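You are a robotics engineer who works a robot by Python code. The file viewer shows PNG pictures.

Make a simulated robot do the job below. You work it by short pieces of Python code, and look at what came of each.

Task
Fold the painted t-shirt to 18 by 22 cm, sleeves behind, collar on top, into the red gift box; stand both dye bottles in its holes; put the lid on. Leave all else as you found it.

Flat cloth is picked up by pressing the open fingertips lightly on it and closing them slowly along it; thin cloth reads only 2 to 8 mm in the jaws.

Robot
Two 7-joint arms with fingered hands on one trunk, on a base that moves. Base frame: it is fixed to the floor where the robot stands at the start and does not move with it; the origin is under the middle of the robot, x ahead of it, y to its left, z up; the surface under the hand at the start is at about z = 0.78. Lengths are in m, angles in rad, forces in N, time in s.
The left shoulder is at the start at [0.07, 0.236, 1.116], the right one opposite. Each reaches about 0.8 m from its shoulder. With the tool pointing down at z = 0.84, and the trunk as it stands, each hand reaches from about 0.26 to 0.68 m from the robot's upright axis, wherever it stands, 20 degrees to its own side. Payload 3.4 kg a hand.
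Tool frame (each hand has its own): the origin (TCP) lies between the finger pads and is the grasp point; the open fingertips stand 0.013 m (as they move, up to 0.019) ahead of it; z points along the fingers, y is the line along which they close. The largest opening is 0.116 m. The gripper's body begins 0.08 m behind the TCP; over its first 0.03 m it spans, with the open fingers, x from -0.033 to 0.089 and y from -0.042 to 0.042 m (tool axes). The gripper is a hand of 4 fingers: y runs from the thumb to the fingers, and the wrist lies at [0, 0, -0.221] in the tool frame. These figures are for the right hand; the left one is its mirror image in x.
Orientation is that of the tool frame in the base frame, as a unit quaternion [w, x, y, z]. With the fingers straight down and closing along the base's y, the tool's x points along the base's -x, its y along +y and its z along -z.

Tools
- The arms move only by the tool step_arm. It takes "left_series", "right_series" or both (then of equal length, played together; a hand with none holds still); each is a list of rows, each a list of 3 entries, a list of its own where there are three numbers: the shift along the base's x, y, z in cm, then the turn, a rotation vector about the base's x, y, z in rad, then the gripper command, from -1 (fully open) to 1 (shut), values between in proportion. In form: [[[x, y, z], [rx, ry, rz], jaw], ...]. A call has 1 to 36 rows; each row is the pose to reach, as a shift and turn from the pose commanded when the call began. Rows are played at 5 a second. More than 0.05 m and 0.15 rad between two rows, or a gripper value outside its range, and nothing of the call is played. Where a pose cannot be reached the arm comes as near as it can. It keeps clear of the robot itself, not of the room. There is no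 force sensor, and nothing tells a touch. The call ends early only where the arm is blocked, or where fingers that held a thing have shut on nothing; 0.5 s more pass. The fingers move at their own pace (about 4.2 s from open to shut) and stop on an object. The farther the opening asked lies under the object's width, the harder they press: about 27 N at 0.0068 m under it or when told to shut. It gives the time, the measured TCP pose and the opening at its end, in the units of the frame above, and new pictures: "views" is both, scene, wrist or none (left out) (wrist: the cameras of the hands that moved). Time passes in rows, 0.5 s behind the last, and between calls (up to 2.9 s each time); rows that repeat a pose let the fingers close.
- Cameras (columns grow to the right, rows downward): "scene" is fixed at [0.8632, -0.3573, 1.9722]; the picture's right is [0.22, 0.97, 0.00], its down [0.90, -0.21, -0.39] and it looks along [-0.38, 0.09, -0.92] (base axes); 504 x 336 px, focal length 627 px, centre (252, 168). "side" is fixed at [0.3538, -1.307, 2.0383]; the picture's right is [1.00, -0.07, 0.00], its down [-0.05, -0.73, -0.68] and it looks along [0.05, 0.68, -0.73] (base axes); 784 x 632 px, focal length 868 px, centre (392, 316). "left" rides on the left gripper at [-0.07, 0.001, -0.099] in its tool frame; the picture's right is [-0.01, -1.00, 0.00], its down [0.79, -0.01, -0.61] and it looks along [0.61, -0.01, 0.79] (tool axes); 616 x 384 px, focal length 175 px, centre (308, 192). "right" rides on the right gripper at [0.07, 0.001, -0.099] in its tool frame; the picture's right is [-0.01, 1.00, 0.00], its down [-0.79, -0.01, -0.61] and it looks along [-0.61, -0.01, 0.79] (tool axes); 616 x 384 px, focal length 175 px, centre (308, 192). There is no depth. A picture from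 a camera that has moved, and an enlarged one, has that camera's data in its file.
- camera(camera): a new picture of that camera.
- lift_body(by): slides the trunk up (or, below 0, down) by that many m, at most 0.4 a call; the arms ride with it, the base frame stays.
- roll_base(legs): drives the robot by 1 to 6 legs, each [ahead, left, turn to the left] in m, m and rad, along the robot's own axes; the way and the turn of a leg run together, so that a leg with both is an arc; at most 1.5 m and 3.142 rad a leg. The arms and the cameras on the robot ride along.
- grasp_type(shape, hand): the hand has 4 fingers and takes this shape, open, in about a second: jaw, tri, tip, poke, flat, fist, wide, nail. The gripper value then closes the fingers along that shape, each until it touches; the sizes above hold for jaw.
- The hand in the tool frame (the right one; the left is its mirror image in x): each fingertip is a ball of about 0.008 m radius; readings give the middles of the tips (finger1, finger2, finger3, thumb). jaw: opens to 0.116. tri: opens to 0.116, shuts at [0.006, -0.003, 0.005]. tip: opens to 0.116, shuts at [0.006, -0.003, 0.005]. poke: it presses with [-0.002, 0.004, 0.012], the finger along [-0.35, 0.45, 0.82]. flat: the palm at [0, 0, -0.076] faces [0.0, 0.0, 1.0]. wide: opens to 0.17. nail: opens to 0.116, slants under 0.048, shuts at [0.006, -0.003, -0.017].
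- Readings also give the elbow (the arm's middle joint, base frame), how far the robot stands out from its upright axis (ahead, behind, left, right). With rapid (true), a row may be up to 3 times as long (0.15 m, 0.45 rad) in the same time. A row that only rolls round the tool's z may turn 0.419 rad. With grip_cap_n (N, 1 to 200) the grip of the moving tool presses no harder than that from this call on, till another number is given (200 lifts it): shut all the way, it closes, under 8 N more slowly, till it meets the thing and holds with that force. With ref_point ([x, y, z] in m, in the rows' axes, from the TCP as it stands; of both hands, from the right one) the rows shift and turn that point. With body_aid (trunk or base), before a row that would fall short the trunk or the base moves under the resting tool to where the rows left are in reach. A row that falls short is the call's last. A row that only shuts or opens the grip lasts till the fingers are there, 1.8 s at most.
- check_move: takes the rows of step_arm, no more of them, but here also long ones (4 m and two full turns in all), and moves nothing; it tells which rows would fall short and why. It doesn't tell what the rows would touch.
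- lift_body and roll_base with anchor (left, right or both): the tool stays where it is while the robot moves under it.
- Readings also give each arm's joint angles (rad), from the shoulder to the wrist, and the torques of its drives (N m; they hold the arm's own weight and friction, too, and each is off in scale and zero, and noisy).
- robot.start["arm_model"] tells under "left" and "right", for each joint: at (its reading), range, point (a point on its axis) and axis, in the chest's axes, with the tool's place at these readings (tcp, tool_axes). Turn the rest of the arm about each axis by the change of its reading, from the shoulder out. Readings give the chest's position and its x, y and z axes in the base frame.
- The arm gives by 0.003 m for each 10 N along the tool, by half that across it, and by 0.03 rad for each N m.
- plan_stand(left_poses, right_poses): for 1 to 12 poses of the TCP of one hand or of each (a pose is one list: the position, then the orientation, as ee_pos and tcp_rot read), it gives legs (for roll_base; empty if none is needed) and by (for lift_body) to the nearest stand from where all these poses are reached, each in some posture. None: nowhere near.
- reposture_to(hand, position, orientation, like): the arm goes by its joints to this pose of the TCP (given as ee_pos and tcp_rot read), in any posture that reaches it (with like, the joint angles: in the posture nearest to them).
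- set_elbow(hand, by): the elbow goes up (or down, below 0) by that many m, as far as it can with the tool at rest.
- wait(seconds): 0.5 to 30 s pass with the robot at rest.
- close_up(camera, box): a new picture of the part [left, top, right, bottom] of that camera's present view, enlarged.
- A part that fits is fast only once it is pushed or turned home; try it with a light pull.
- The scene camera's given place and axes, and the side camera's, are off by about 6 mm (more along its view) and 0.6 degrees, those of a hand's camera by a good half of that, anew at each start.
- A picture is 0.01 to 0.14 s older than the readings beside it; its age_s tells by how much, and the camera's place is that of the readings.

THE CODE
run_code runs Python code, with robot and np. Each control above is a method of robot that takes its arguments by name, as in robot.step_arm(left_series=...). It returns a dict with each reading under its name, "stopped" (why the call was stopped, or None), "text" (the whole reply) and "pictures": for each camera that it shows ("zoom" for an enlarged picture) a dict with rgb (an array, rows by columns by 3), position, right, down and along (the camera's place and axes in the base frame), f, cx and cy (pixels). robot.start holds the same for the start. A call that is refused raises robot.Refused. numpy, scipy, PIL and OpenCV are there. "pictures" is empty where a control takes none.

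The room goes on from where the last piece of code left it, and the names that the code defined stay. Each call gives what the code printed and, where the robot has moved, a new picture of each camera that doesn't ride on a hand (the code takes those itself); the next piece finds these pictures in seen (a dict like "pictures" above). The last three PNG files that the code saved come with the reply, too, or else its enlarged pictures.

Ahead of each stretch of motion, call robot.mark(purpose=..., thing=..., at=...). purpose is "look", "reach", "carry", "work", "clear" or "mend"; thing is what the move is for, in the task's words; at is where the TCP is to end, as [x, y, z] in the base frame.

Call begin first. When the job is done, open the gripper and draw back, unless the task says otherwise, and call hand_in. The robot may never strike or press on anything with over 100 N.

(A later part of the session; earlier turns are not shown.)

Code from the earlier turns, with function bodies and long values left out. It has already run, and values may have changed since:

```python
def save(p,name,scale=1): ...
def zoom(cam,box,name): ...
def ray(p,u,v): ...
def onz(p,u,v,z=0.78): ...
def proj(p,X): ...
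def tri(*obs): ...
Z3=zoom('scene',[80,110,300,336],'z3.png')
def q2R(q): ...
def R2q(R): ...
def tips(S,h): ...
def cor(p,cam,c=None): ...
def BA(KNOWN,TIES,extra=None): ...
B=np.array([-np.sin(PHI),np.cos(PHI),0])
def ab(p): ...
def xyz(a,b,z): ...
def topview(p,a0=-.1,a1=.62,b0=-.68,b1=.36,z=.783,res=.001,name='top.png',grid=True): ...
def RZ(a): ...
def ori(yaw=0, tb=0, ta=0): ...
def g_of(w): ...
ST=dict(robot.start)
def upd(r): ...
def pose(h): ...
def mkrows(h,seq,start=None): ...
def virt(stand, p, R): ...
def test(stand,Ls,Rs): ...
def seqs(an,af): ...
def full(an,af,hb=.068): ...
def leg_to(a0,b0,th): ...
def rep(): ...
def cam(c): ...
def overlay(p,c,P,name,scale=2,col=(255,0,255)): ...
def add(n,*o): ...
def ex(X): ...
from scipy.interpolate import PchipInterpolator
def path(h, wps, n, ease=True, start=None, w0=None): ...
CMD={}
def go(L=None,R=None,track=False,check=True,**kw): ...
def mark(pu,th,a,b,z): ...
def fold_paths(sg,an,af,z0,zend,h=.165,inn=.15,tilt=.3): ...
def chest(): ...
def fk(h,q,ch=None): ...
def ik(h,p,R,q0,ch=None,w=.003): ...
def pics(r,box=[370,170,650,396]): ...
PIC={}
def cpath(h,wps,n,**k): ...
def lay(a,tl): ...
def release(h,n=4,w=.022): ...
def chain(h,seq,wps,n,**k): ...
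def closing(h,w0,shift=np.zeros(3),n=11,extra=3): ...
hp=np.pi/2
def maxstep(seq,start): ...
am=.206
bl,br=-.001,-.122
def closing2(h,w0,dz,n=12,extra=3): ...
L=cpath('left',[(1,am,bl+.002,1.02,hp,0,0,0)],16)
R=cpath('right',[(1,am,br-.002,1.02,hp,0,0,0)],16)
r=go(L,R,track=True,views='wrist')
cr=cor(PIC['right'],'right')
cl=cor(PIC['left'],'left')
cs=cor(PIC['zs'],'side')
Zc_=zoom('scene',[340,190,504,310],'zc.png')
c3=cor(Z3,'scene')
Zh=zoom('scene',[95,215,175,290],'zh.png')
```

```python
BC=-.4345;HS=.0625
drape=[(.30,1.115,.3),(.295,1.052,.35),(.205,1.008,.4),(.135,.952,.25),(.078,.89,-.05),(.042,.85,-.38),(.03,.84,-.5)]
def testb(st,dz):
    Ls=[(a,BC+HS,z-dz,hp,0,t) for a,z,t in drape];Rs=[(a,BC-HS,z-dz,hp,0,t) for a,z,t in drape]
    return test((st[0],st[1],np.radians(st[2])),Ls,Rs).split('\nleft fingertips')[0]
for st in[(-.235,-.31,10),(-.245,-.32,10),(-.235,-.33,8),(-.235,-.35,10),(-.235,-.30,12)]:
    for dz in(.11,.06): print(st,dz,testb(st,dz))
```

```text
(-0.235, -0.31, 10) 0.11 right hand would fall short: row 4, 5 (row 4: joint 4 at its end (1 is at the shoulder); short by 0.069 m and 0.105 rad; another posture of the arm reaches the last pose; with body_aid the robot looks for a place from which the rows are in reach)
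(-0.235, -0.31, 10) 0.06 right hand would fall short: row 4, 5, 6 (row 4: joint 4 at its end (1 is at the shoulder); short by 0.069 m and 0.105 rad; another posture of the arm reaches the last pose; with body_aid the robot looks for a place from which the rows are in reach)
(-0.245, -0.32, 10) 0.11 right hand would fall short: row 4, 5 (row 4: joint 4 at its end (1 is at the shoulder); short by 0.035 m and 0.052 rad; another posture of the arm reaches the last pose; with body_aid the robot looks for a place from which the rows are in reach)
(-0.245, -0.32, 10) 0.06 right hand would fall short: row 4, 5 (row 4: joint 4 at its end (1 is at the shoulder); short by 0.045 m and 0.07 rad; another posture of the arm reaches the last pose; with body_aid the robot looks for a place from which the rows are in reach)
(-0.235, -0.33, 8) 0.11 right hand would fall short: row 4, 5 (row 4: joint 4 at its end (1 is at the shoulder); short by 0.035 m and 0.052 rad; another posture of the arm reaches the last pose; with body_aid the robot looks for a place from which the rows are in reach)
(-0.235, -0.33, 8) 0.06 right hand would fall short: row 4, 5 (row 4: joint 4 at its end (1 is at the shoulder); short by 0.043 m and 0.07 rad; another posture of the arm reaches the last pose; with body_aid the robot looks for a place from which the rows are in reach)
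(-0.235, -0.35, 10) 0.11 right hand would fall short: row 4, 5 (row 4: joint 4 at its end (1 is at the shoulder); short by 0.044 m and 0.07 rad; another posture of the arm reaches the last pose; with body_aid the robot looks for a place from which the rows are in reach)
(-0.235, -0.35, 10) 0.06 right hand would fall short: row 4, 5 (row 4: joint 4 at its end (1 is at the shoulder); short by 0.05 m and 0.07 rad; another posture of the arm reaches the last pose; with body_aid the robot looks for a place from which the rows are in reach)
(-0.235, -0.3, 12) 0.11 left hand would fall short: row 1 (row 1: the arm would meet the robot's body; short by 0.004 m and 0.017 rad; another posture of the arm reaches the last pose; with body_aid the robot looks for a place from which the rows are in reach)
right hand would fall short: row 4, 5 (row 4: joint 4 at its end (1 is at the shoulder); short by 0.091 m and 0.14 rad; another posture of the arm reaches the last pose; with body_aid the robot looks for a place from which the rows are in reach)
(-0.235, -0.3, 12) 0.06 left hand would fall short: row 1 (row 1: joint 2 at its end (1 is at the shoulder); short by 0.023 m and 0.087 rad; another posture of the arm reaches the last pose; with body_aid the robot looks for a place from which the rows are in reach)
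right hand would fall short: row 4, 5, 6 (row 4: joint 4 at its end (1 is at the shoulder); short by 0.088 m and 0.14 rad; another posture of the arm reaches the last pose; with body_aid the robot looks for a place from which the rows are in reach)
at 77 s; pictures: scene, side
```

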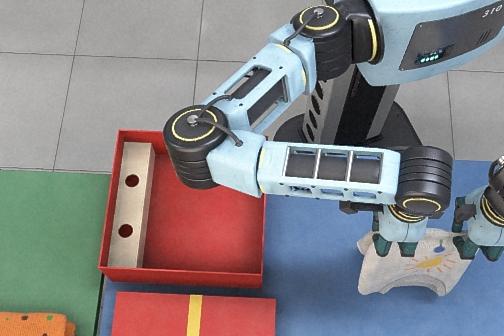

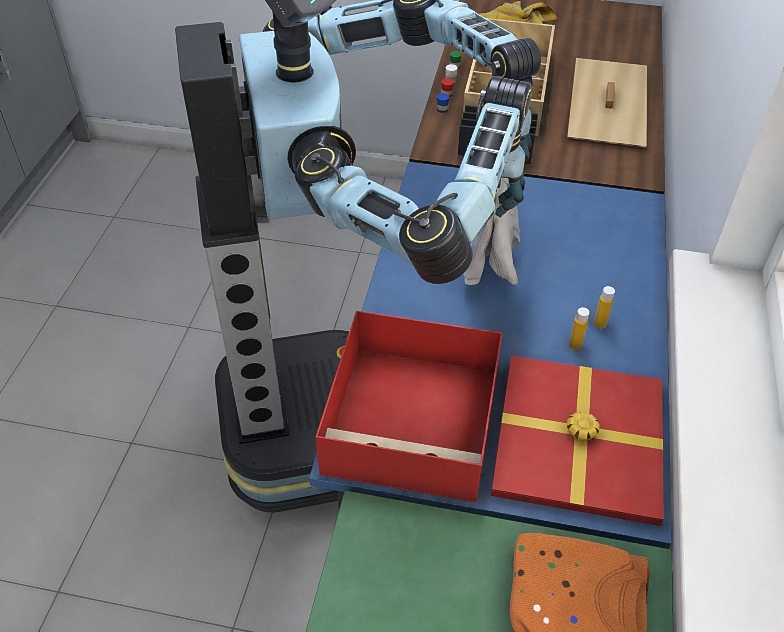

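```python
drape=[(.30,1.115,.3),(.295,1.052,.33),(.205,1.008,.3),(.135,.952,.12),(.078,.89,-.12),(.042,.85,-.38),(.03,.84,-.5)]
for st in[(-.24,-.30,0),(-.24,-.33,0),(-.25,-.33,3),(-.23,-.33,0),(-.25,-.31,5),(-.24,-.36,0)]:
    for dz in(.11,): print(st,dz,testb(st,dz))
```

```text
(-0.24, -0.3, 0) 0.11 every row is in reach
(-0.24, -0.33, 0) 0.11 every row is in reach
(-0.25, -0.33, 3) 0.11 every row is in reach
(-0.23, -0.33, 0) 0.11 every row is in reach
(-0.25, -0.31, 5) 0.11 every row is in reach
(-0.24, -0.36, 0) 0.11 every row is in reach
at 77 s; pictures: scene, side
```

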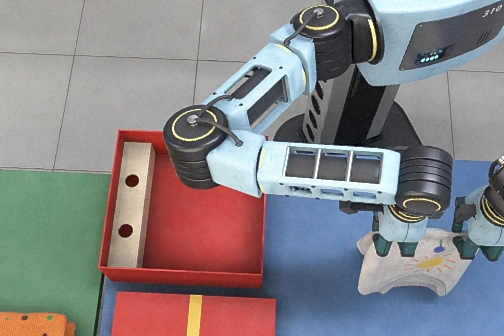

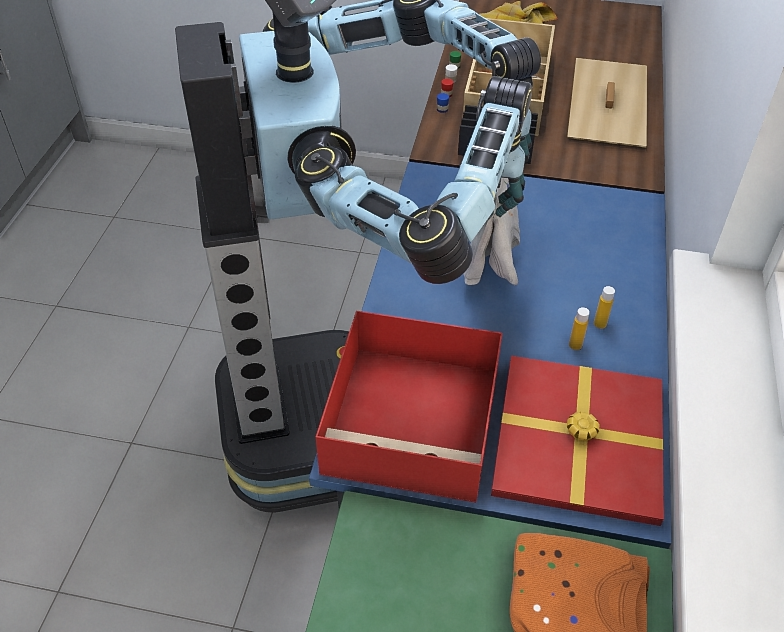

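```python
mark('carry','painted t-shirt',.03,BC-HS,.84)
r=upd(robot.lift_body(by=.11))
lg=leg_to(-.24,-.31,np.radians(2));print(lg)
r=upd(robot.roll_base(legs=[lg]));rep();pics(None,[330,130,690,420])
```

```text
[-0.06023589974029137, -0.24838500495428087, -0.38271920321524733]
left ab [ 0.1905 -0.4208  1.1296] w 0.0131 z-axis [-0.004  0.002 -1.   ] x-axis [-0.374 -0.927  0.   ] 
  tips [[-0.0193, 0.0077, 0.0019], [0.0186, 0.0088, 0.0033], [0.0188, -0.008, 0.0023], [-0.019, -0.0095, 0.0021]] 
  q [1.843, -0.194, -1.475, 1.101, -1.349, 1.728, 0.913] tau [12.15, 2.27, 5.23, -0.76, -0.03, 0.25, -0.01]
right ab [ 0.1441 -0.5363  1.1297] w 0.0122 z-axis [-0.001 -0.001 -1.   ] x-axis [-0.375 -0.927  0.002] 
  tips [[0.0195, 0.0056, 0.0022], [-0.0184, 0.0093, 0.0031], [-0.0189, -0.0088, 0.0024], [0.0178, -0.0104, 0.0023]] 
  q [1.958, 1.168, -1.56, 2.147, -1.243, 1.794, 1.431] tau [6.98, -1.41, 7.82, -1.02, -0.19, 0.21, -0.05]
base [-0.2363 -0.3043  0.    ] 1.8693199703066645 chest z 1.2259 stopped None t 81.3
at 82 s; pictures: scene, side, l.png, r.png, zs.png
```

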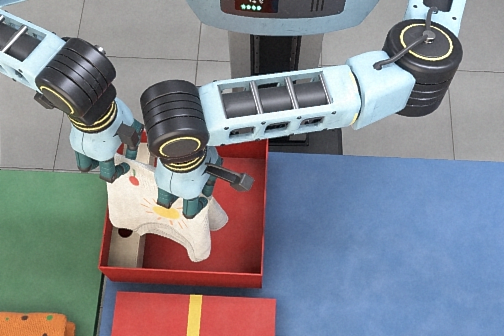

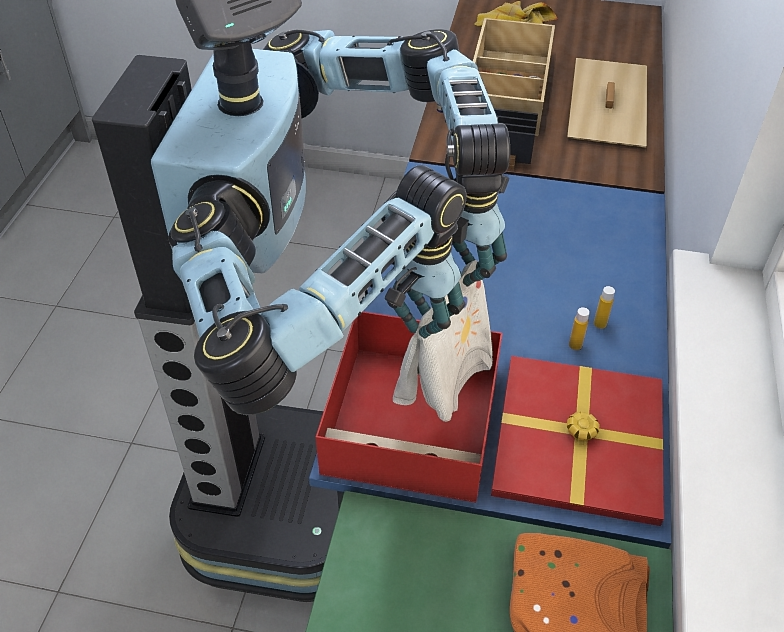

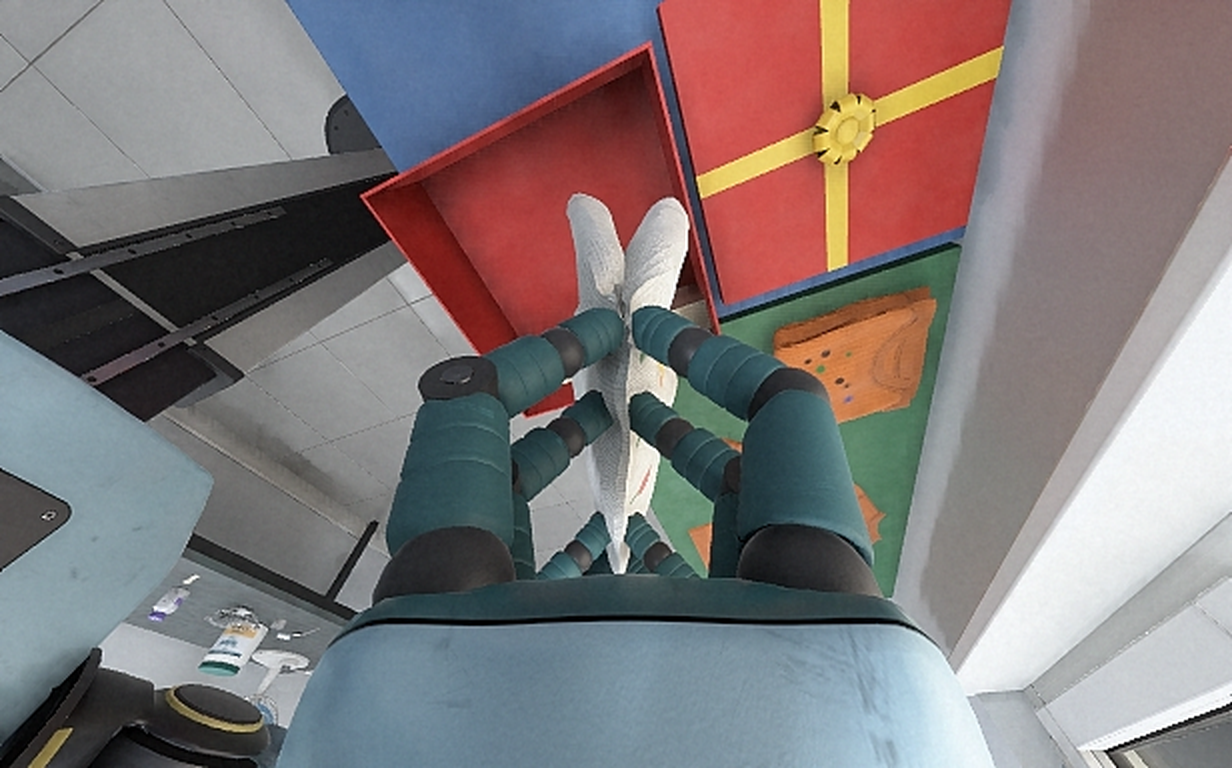

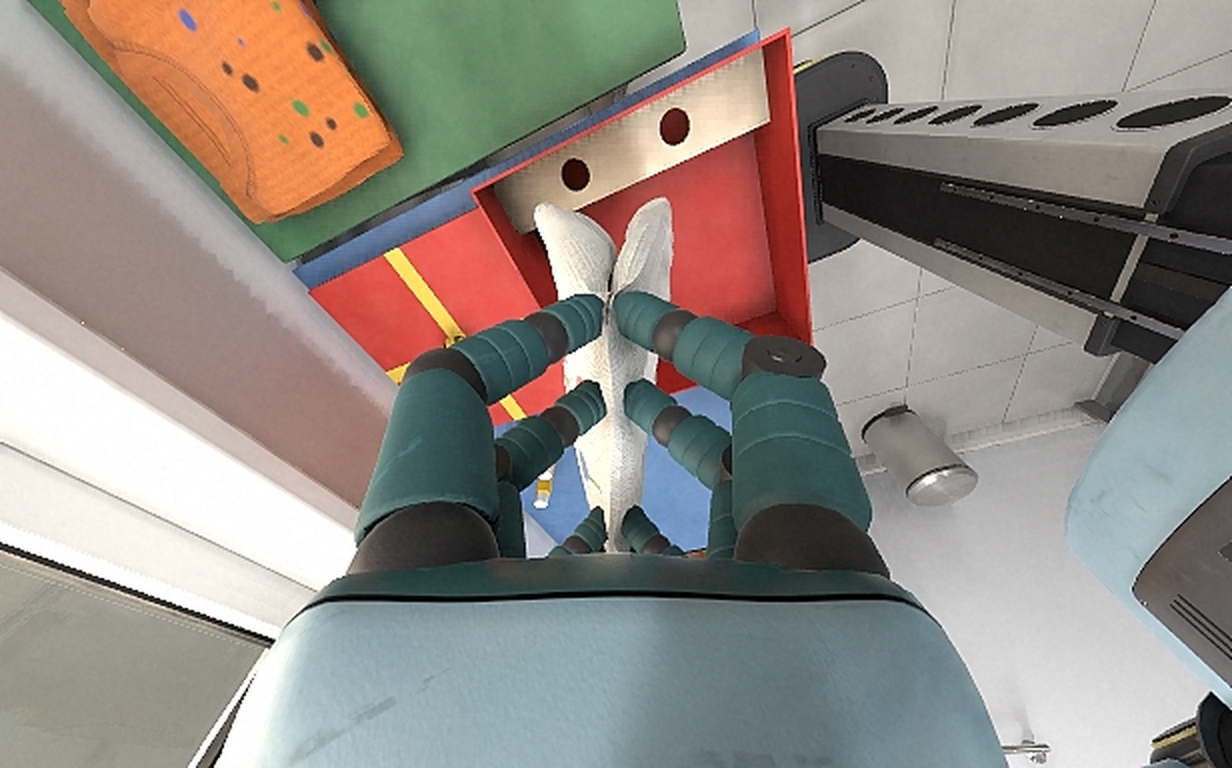

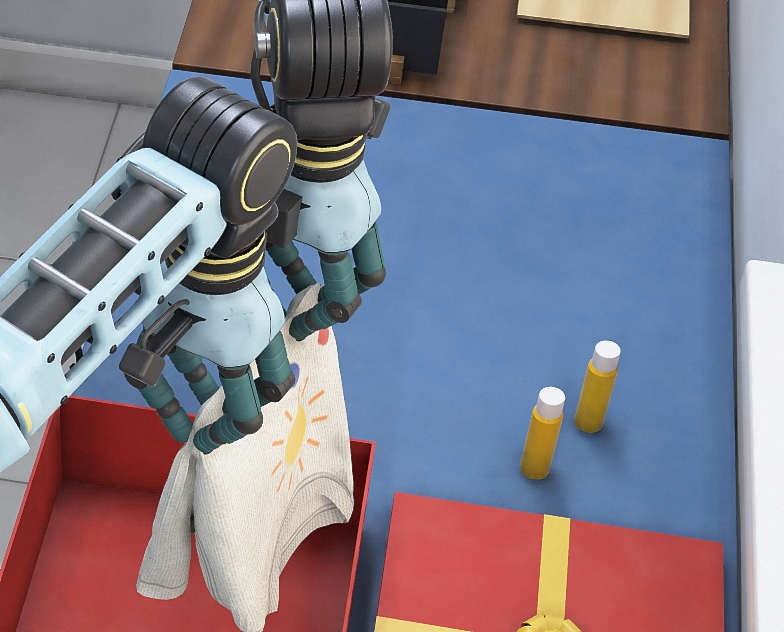

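```python
pl,pr=ab(pose('left')[0]),ab(pose('right')[0]);mid=(pl+pr)/2;HS=np.linalg.norm(pl-pr)/2
PAIR=np.r_[mid,np.arctan2(-(pl-pr)[0],(pl-pr)[1]),0];print(PAIR,HS)
def pair(wps,n,ease=True):
    f=PchipInterpolator([0]+[w[0] for w in wps],np.array([PAIR]+[w[1:] for w in wps]))
    t=np.arange(1,n+1)/n
    if ease: t=.5*t+.5*(3*t*t-2*t**3)
    L=[];R=[]
    for a,b,z,y,ta in f(t):
        M=RZ(y)@ori(hp,0,ta);d=HS*(RZ(y)@B)
        L.append((xyz(a,b,z)+d,M,1));R.append((xyz(a,b,z)-d,M,1))
    return L,R,f(1)
L,R,end=pair([(.68,.295,BC,1.118,0,.28),(1,.298,BC,1.052,0,.32)],14)
r=go(L,R,views='wrist')
if r: PAIR=end
rep();pics(r,[330,230,690,520])
```

```text
[ 0.1673 -0.4786  1.1296 -0.3818  0.    ] 0.062260280275630006
left ab [ 0.2976 -0.3731  1.0521] w 0.0126 z-axis [ 0.315  0.003 -0.949] x-axis [ 0.001 -1.    -0.002] 
  tips [[-0.0193, 0.0077, 0.0019], [0.019, 0.0084, 0.0019], [0.0191, -0.0086, 0.0016], [-0.0178, -0.01, 0.0022]] 
  q [1.759, -0.033, -1.688, 1.236, -1.662, 1.412, 1.257] tau [12.97, 2.11, 5.56, -0.56, -0.32, 0.07, 0.06]
right ab [ 0.2971 -0.4978  1.0517] w 0.0118 z-axis [ 0.314  0.003 -0.95 ] x-axis [-0.002 -1.    -0.004] 
  tips [[0.0195, 0.0056, 0.0022], [-0.0187, 0.0092, 0.0023], [-0.0193, -0.011, 0.0034], [0.0178, -0.0104, 0.0023]] 
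  q [1.749, 0.916, -1.667, 1.873, -1.724, 1.403, 1.007] tau [8.96, -0.06, 9.26, -0.63, -0.55, -0.18, -0.11]
base [-0.2363 -0.3043  0.    ] 1.8693199703066645 chest z 1.2261 stopped None t 85.4
at 86 s; pictures: scene, side, l.png, r.png, zs.png
```

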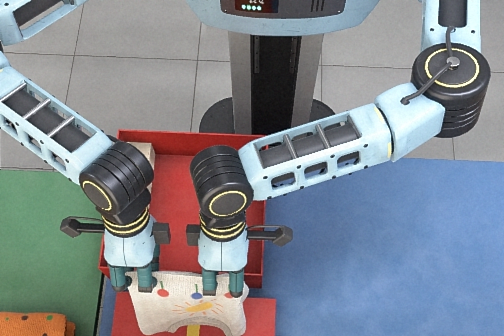

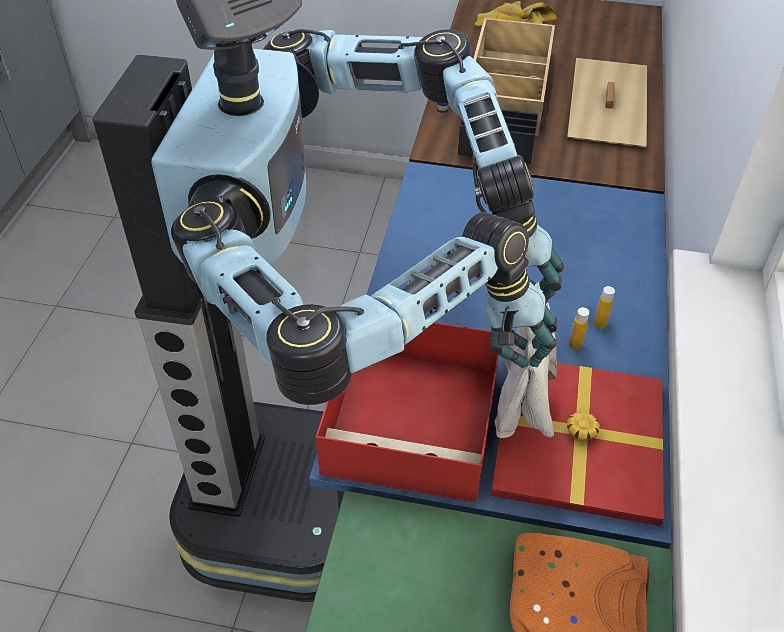

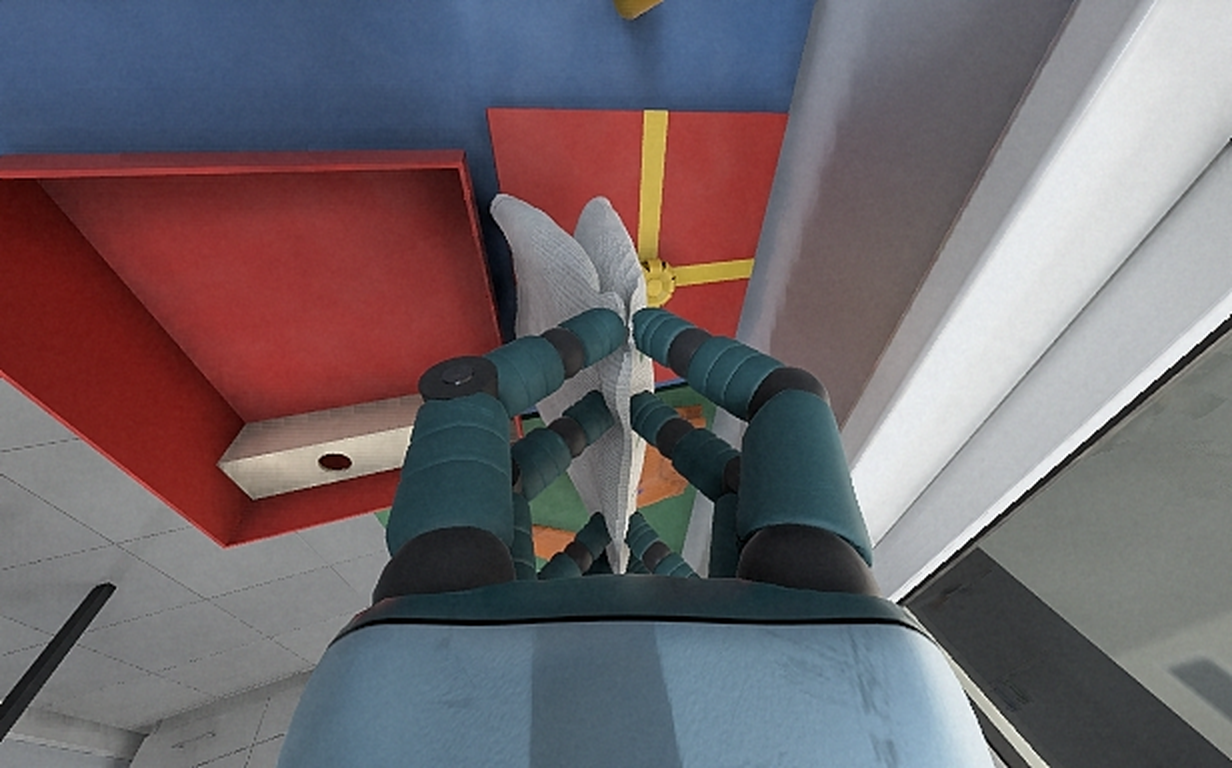

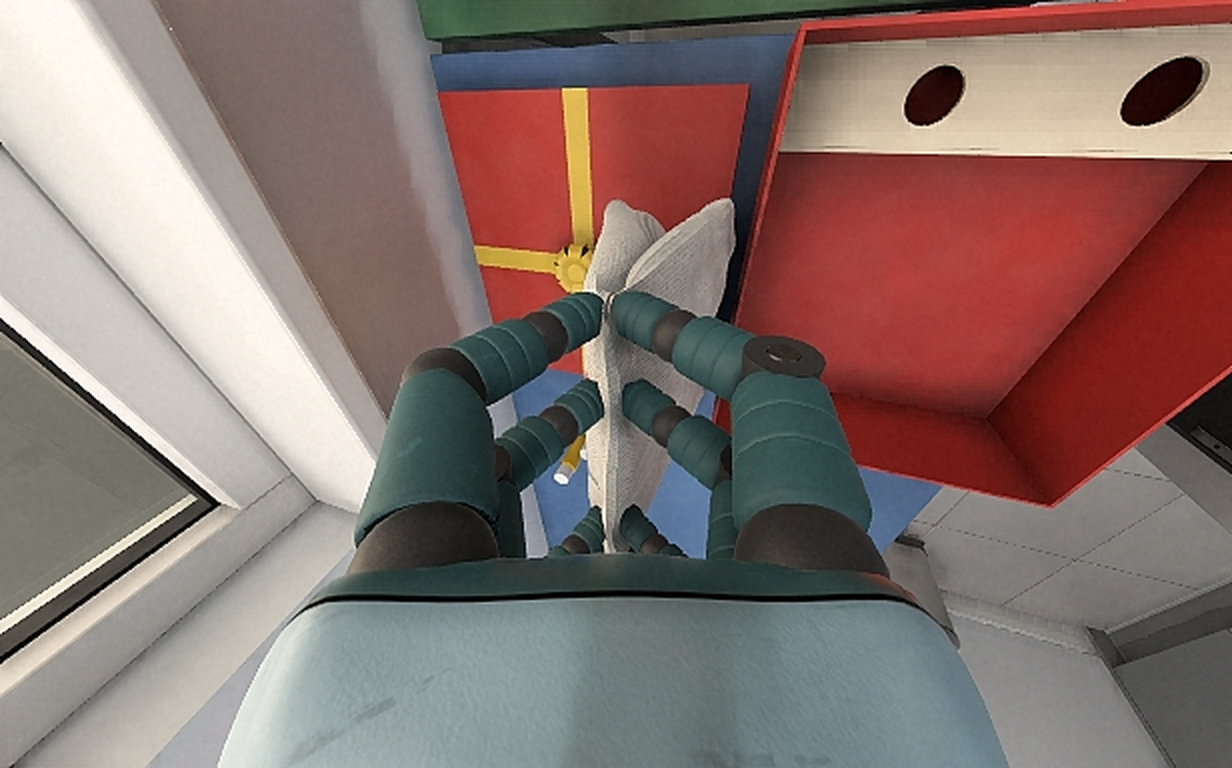

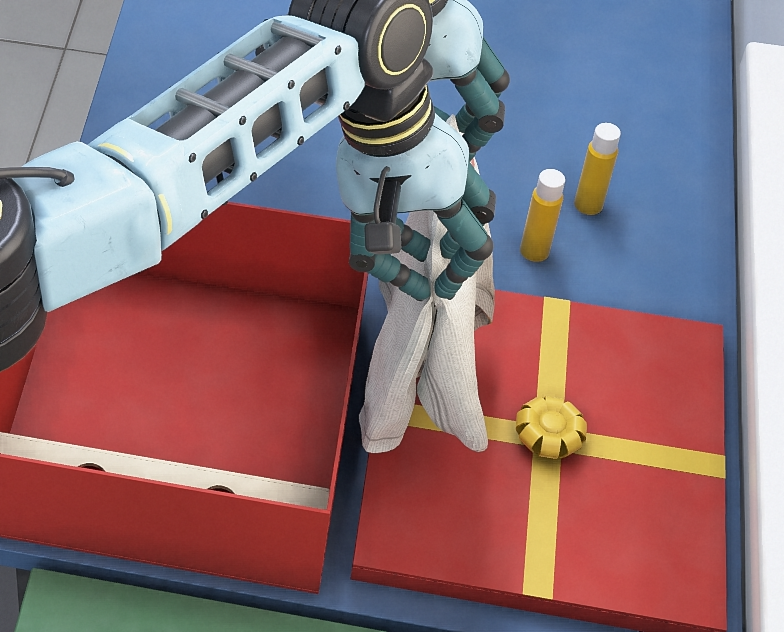

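```python
L,R,end=pair([(.3,.215,BC,1.01,0,.3),(.62,.14,BC,.952,0,.12),(.88,.082,BC,.892,0,-.12),(1,.062,BC,.868,0,-.26)],18)
r=go(L,R,track=True,views='wrist')
if r: PAIR=end
rep();pics(r,[300,290,560,500])
```

```text
left ab [ 0.0613 -0.3732  0.8679] w 0.0125 z-axis [-0.255 -0.002 -0.967] x-axis [-0.003 -1.     0.003] 
  tips [[-0.019, 0.0067, 0.0021], [0.0189, 0.0083, 0.0028], [0.0185, -0.0084, 0.0013], [-0.018, -0.0087, 0.0022]] 
  q [1.368, 0.031, -1.824, 1.597, -1.522, 1.323, 1.518] tau [10.53, -0.18, 5.84, 1.88, 0.28, 0.16, 0.04]
right ab [ 0.061  -0.4976  0.8681] w 0.0117 z-axis [-0.254  0.004 -0.967] x-axis [-0.    -1.    -0.004] 
  tips [[0.0194, 0.0069, 0.0019], [-0.0189, 0.0086, 0.0025], [-0.0187, -0.0078, 0.0035], [0.0178, -0.0104, 0.0023]] 
  q [1.436, 1.051, -1.934, 2.204, -1.674, 1.316, 1.185] tau [6.56, 0.42, 6.84, 0.98, 0.17, 0.14, -0.08]
base [-0.2363 -0.3043  0.    ] 1.8693199703066645 chest z 1.2253 stopped None t 90.0
at 90 s; pictures: scene, side, l.png, r.png, zs.png
```

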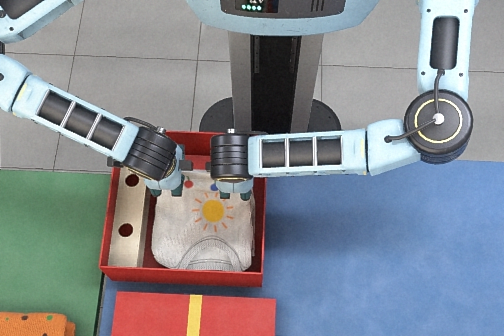

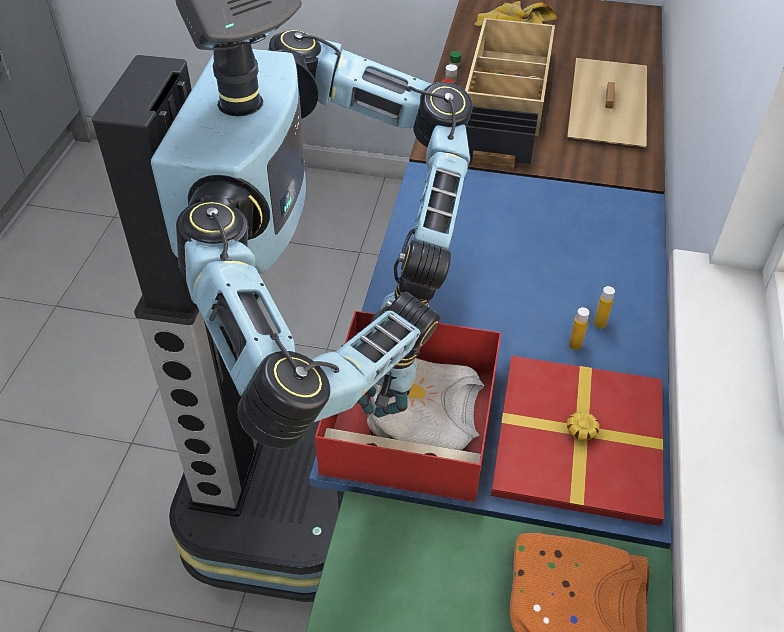

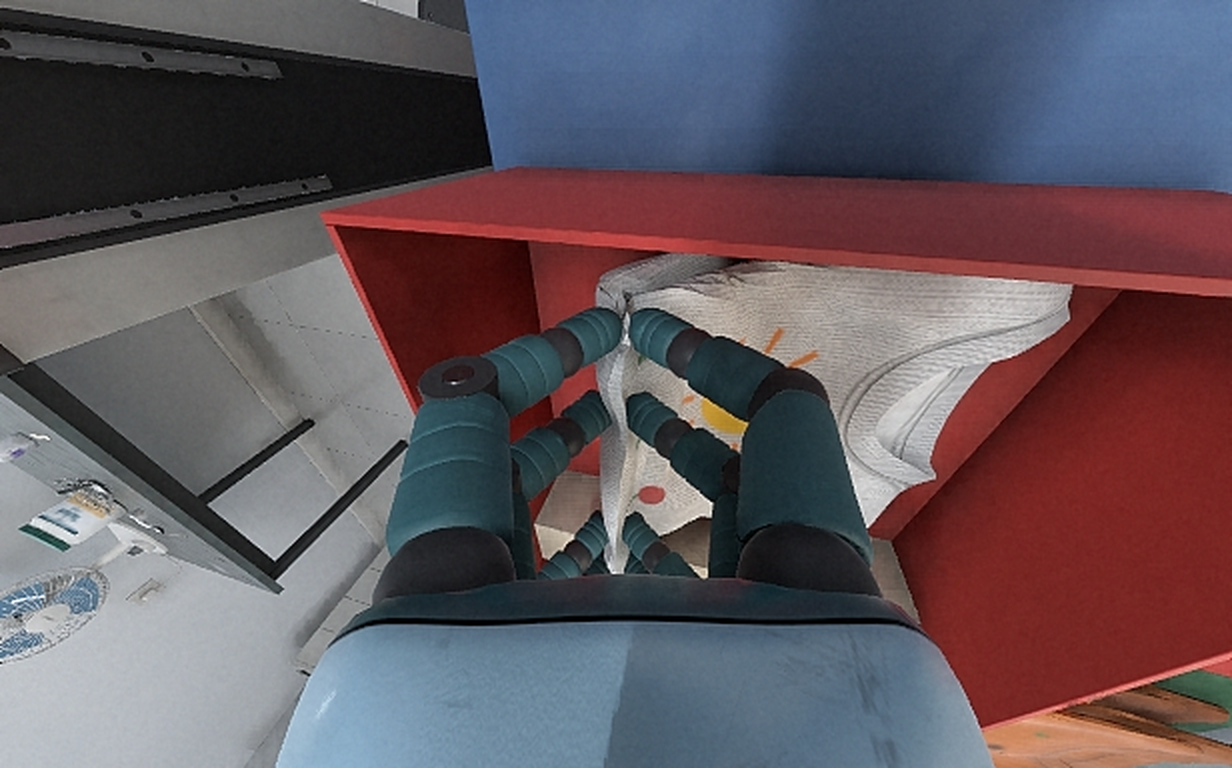

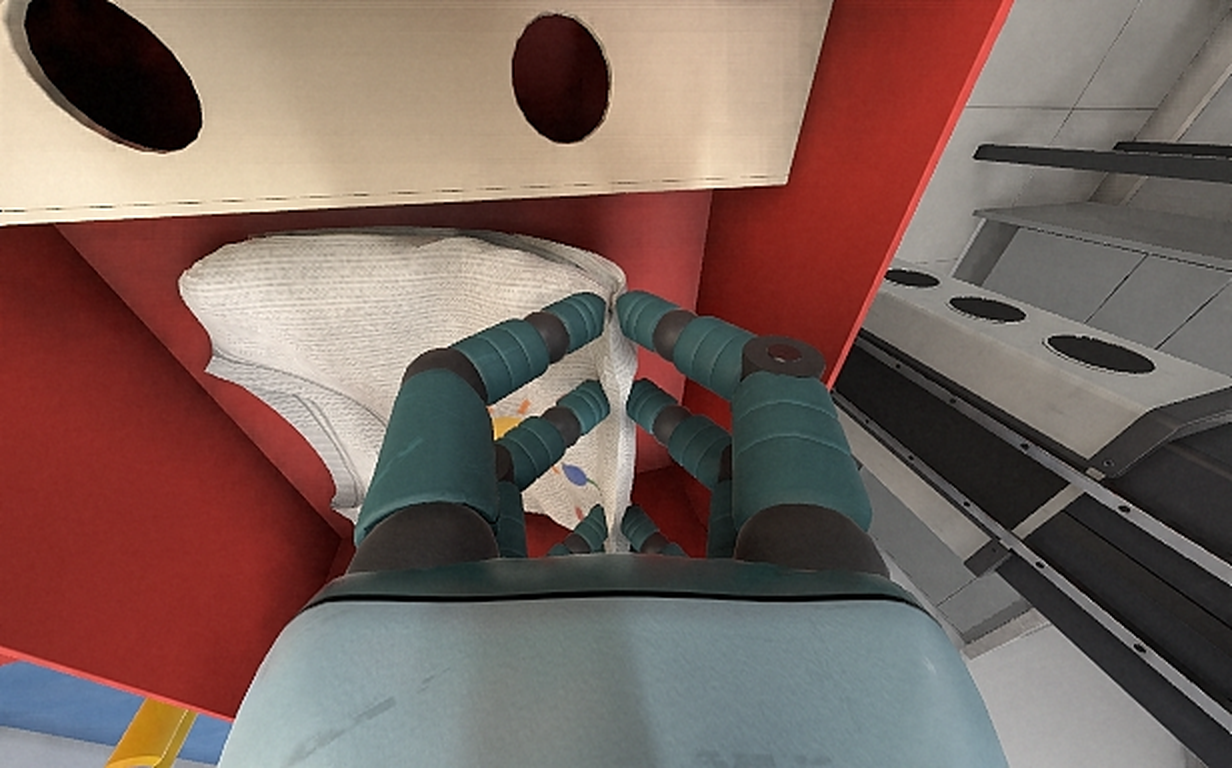

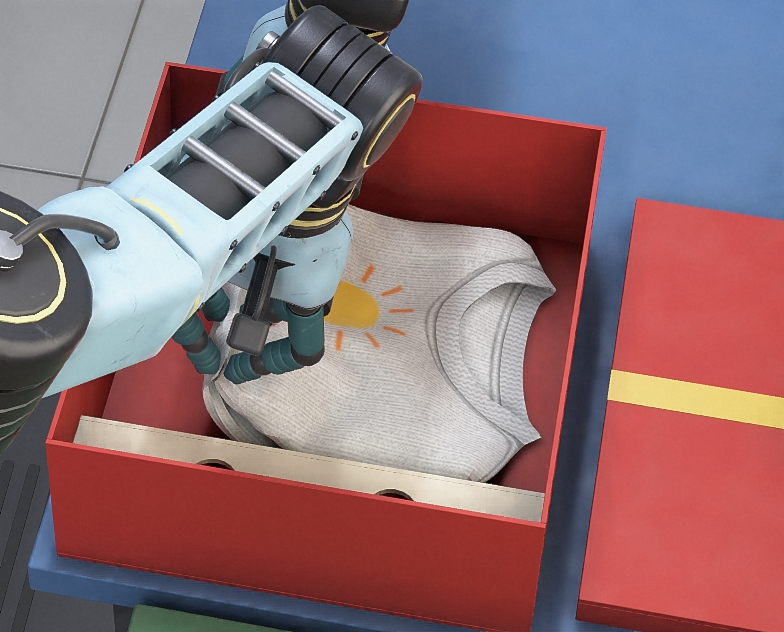

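```python
RH=PIC['right'];LH=PIC['left'];SH=dict(ST)
cr=cor(PIC['right'],'right');cl=cor(PIC['left'],'left');cs=cor(PIC['zs'],'side')
for n,o in dict(neckR=[(cr,205/2,372/2),(cs,540,439),(cl,936/2,477/2)],neckL=[(cl,1070/2,315/2),(cs,556,291),(cr,332/2,505/2)]).items():
    t=tri(*o);print(n,ab(t[0]),t[1])
for z_ in(.79,.80,.81): print(z_,'R edge',ab(onz(cr,400/2,228/2,z_)),ab(onz(cr,182/2,275/2,z_)))
print('box corner',ab(onz(cl,322/2,213/2,.889)),ab(onz(cs,606,128,.889)),ab(onz(cs,46,441,.889)))
Zc_=zoom('scene',[90,120,290,300],'zc.png');save(Zc_,'zc.png',2.2)
topview(cor(Zc_,'scene'),-.05,.3,-.63,-.28,z=.805,res=.0005,name='top.png');
```

```text
neckR [ 0.239  -0.4724  0.7853] [array([ 0.4, -1.3]), array([-1.1, -1.1]), array([1.5, 0.3])]
neckL [ 0.2343 -0.3637  0.787 ] [array([ 1.9, -0.3]), array([-1.7, -0.3]), array([-0.4, -0.4])]
0.79 R edge [ 0.1342 -0.5293  0.79  ] [ 0.2175 -0.5174  0.79  ]
0.8 R edge [ 0.1315 -0.5315  0.8   ] [ 0.21   -0.5202  0.8   ]
0.81 R edge [ 0.1288 -0.5337  0.81  ] [ 0.2026 -0.523   0.81  ]
box corner [-0.0159 -0.3177  0.889 ] [ 0.2509 -0.3179  0.889 ] [-0.0164 -0.601   0.889 ]
at 90 s; pictures: zc.png, top.png
```

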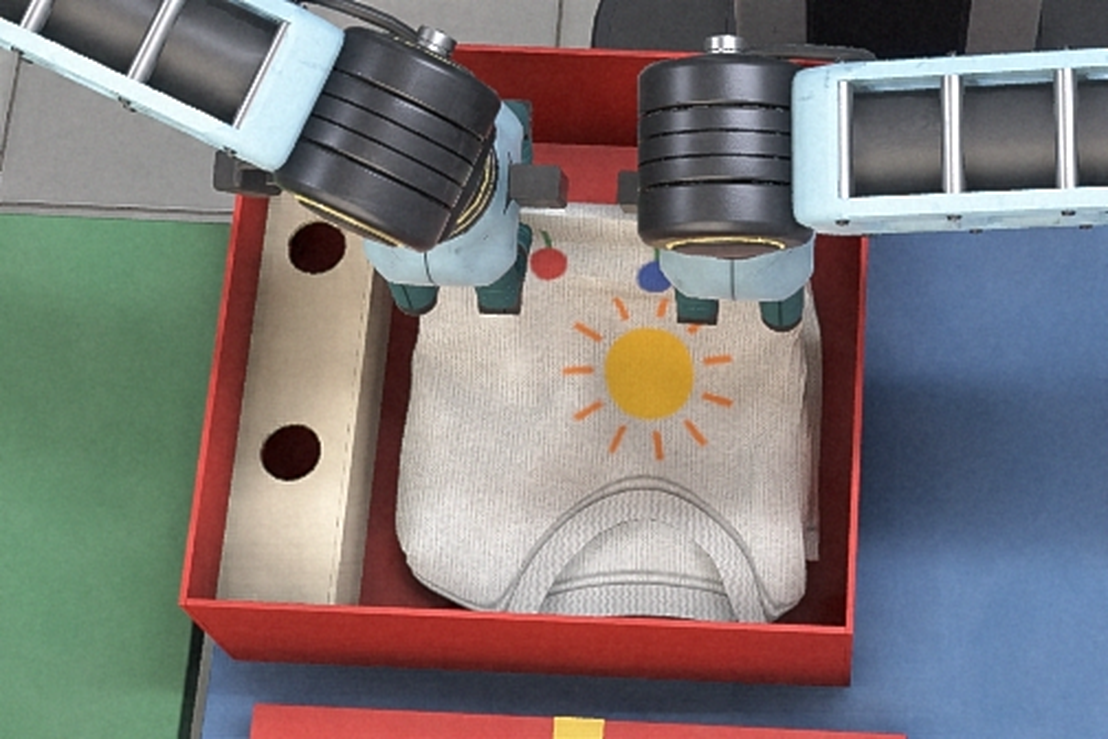

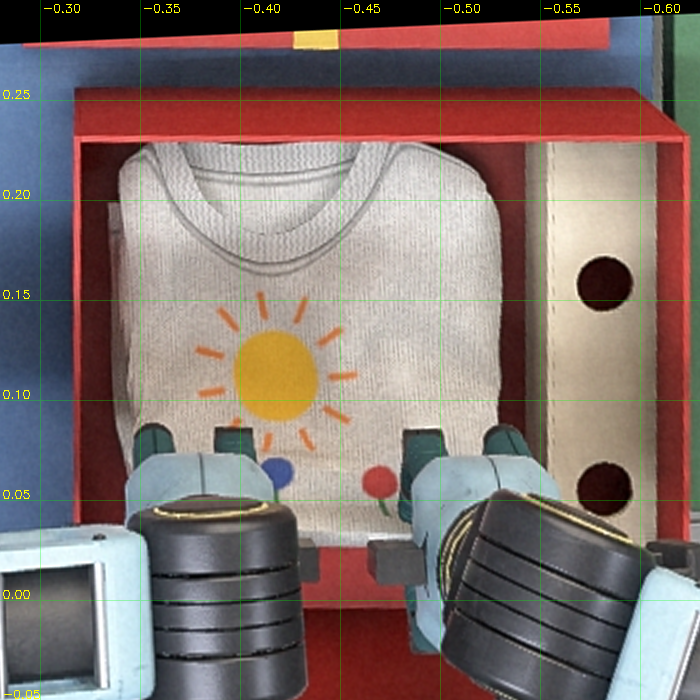

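```python
L,R,end=pair([(.5,.044,BC+.001,.85,0,-.37),(1,.035,BC+.001,.831,0,-.45)],6)
r=go(L,R,track=True,views='wrist')
if r: PAIR=end
rep();pics(r,[300,290,560,500])
```

```text
left ab [ 0.0344 -0.3719  0.8315] w 0.0125 z-axis [-0.433  0.002 -0.901] x-axis [-0.001 -1.    -0.002] 
  tips [[-0.019, 0.0067, 0.0021], [0.0189, 0.0083, 0.0028], [0.0185, -0.0084, 0.0013], [-0.018, -0.0087, 0.0022]] 
  q [1.237, 0.005, -1.838, 1.445, -1.424, 1.335, 1.379] tau [9.94, -1.2, 5.48, 1.85, 0.39, 0.21, 0.0]
right ab [ 0.0343 -0.4959  0.8308] w 0.0118 z-axis [-0.434  0.002 -0.901] x-axis [-0.004 -1.     0.   ] 
  tips [[0.0194, 0.0069, 0.0019], [-0.0189, 0.0104, 0.003], [-0.019, -0.0075, 0.0021], [0.0171, -0.0093, 0.0023]] 
  q [1.326, 0.956, -1.958, 2.044, -1.56, 1.307, 1.094] tau [7.05, 0.85, 6.95, 1.11, 0.44, 0.35, -0.1]
base [-0.2363 -0.3043  0.    ] 1.8693199703066645 chest z 1.2253 stopped None t 91.8
at 93 s; pictures: scene, side, l.png, r.png, zs.png
```

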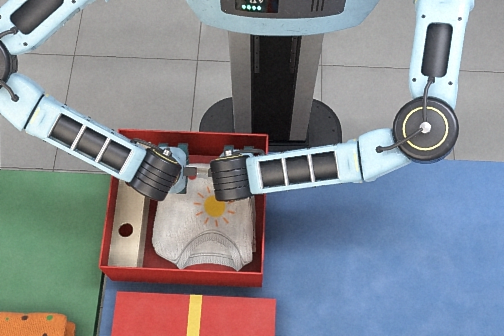

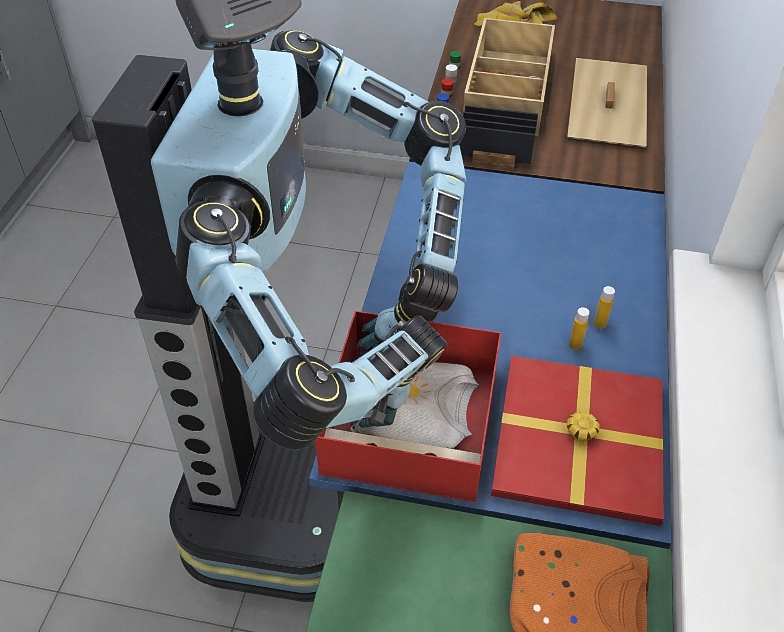

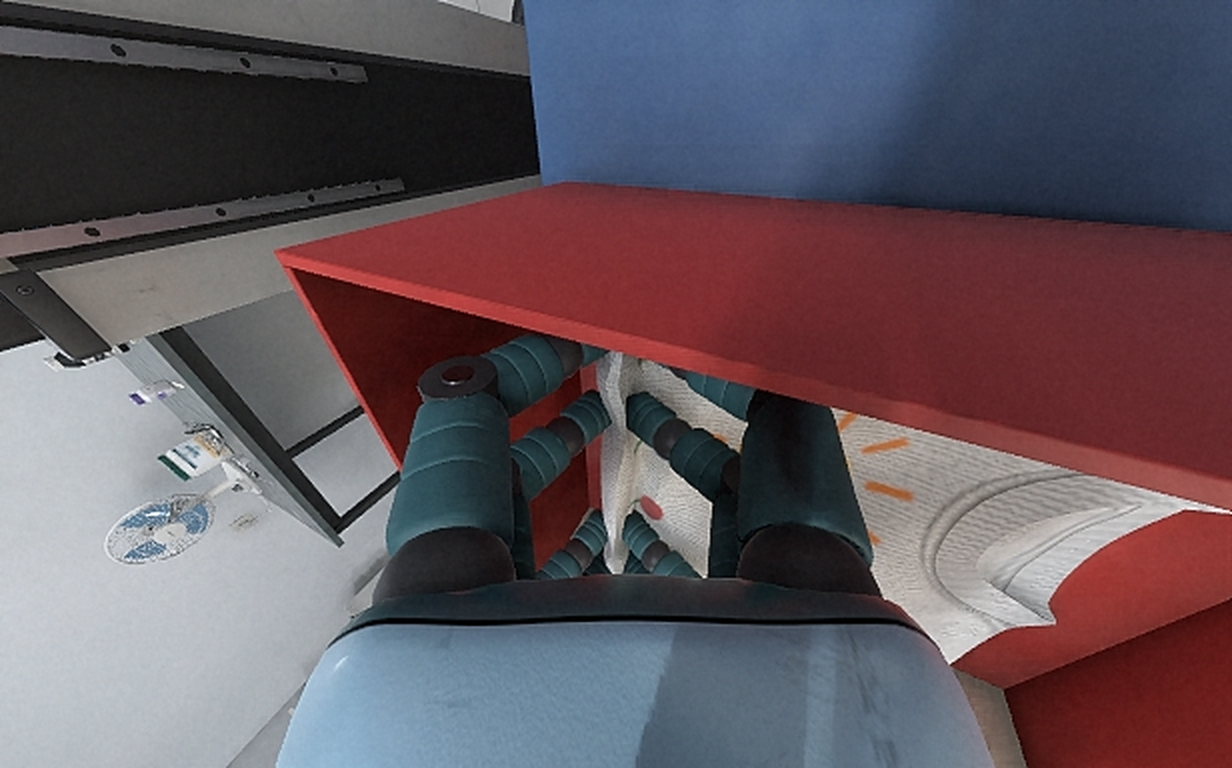

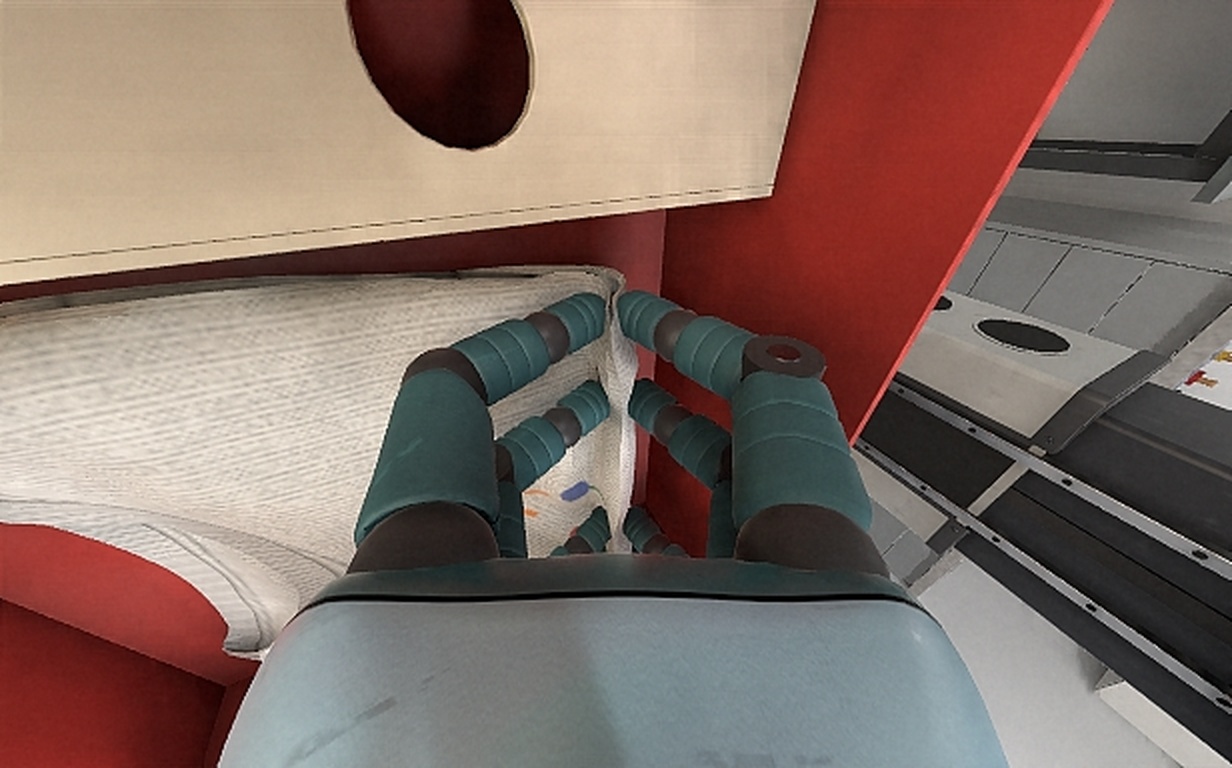

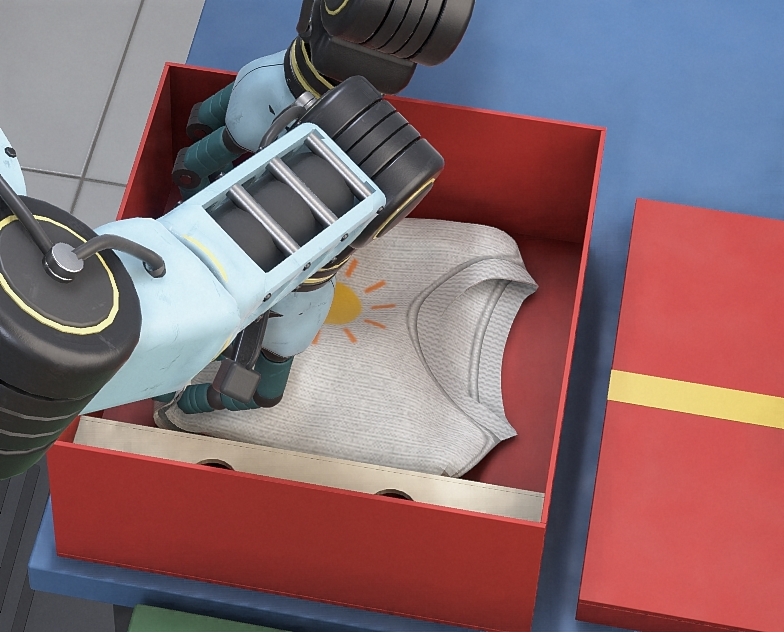

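```python
mark('clear','painted t-shirt',.13,-.24,.99)
bL,bR=BC+.001+HS,BC+.001-HS
L=chain('left',release('left',4,.02),[(.25,.037,bL,.872,hp,0,-.45,.026),(.55,.055,bL+.015,.945,hp,0,-.3,.04),(1,.15,-.24,.985,hp,0,0,.06)],15)
R=chain('right',release('right',4,.02),[(.25,.037,bR,.872,hp,0,-.45,.026),(.55,.055,bR-.02,.95,hp,0,-.3,.04),(1,.07,-.66,1.05,hp-.4,0,0,.06)],15)
r=go(L,R,track=True,views='wrist');rep();pics(r,[300,290,560,500])
Zc_=zoom('scene',[90,120,290,300],'zc.png');save(Zc_,'zc.png',2.2)
topview(cor(Zc_,'scene'),-.05,.3,-.63,-.28,z=.80,res=.0005,name='top.png');
```

```text
left ab [ 0.1496 -0.2408  0.9852] w 0.0592 z-axis [ 0.002 -0.004 -1.   ] x-axis [ 0.004 -1.     0.004] 
  tips [[-0.0193, 0.0381, 0.0054], [0.0188, 0.0376, 0.0045], [0.0195, -0.0379, 0.0039], [-0.0178, -0.0379, 0.0055]] 
  q [1.639, 0.532, -1.696, 1.977, -1.555, 1.459, 1.415] tau [11.68, 0.01, 6.02, 0.67, 0.0, 0.19, 0.06]
right ab [ 0.0696 -0.6612  1.0495] w 0.0594 z-axis [-0.002 -0.001 -1.   ] x-axis [-0.385 -0.923  0.002] 
  tips [[0.0182, 0.0386, 0.0051], [-0.0185, 0.0374, 0.0045], [-0.0183, -0.0372, 0.0052], [0.0179, -0.0373, 0.0049]] 
  q [1.773, 1.817, -1.573, 2.407, -1.459, 1.738, 1.026] tau [2.84, -2.15, 7.28, -0.21, -0.26, 0.07, 0.02]
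base [-0.2363 -0.3043  0.    ] 1.8693199703066645 chest z 1.2259 stopped None t 98.2
at 98 s; pictures: scene, side, zs.png, zc.png, top.png
```

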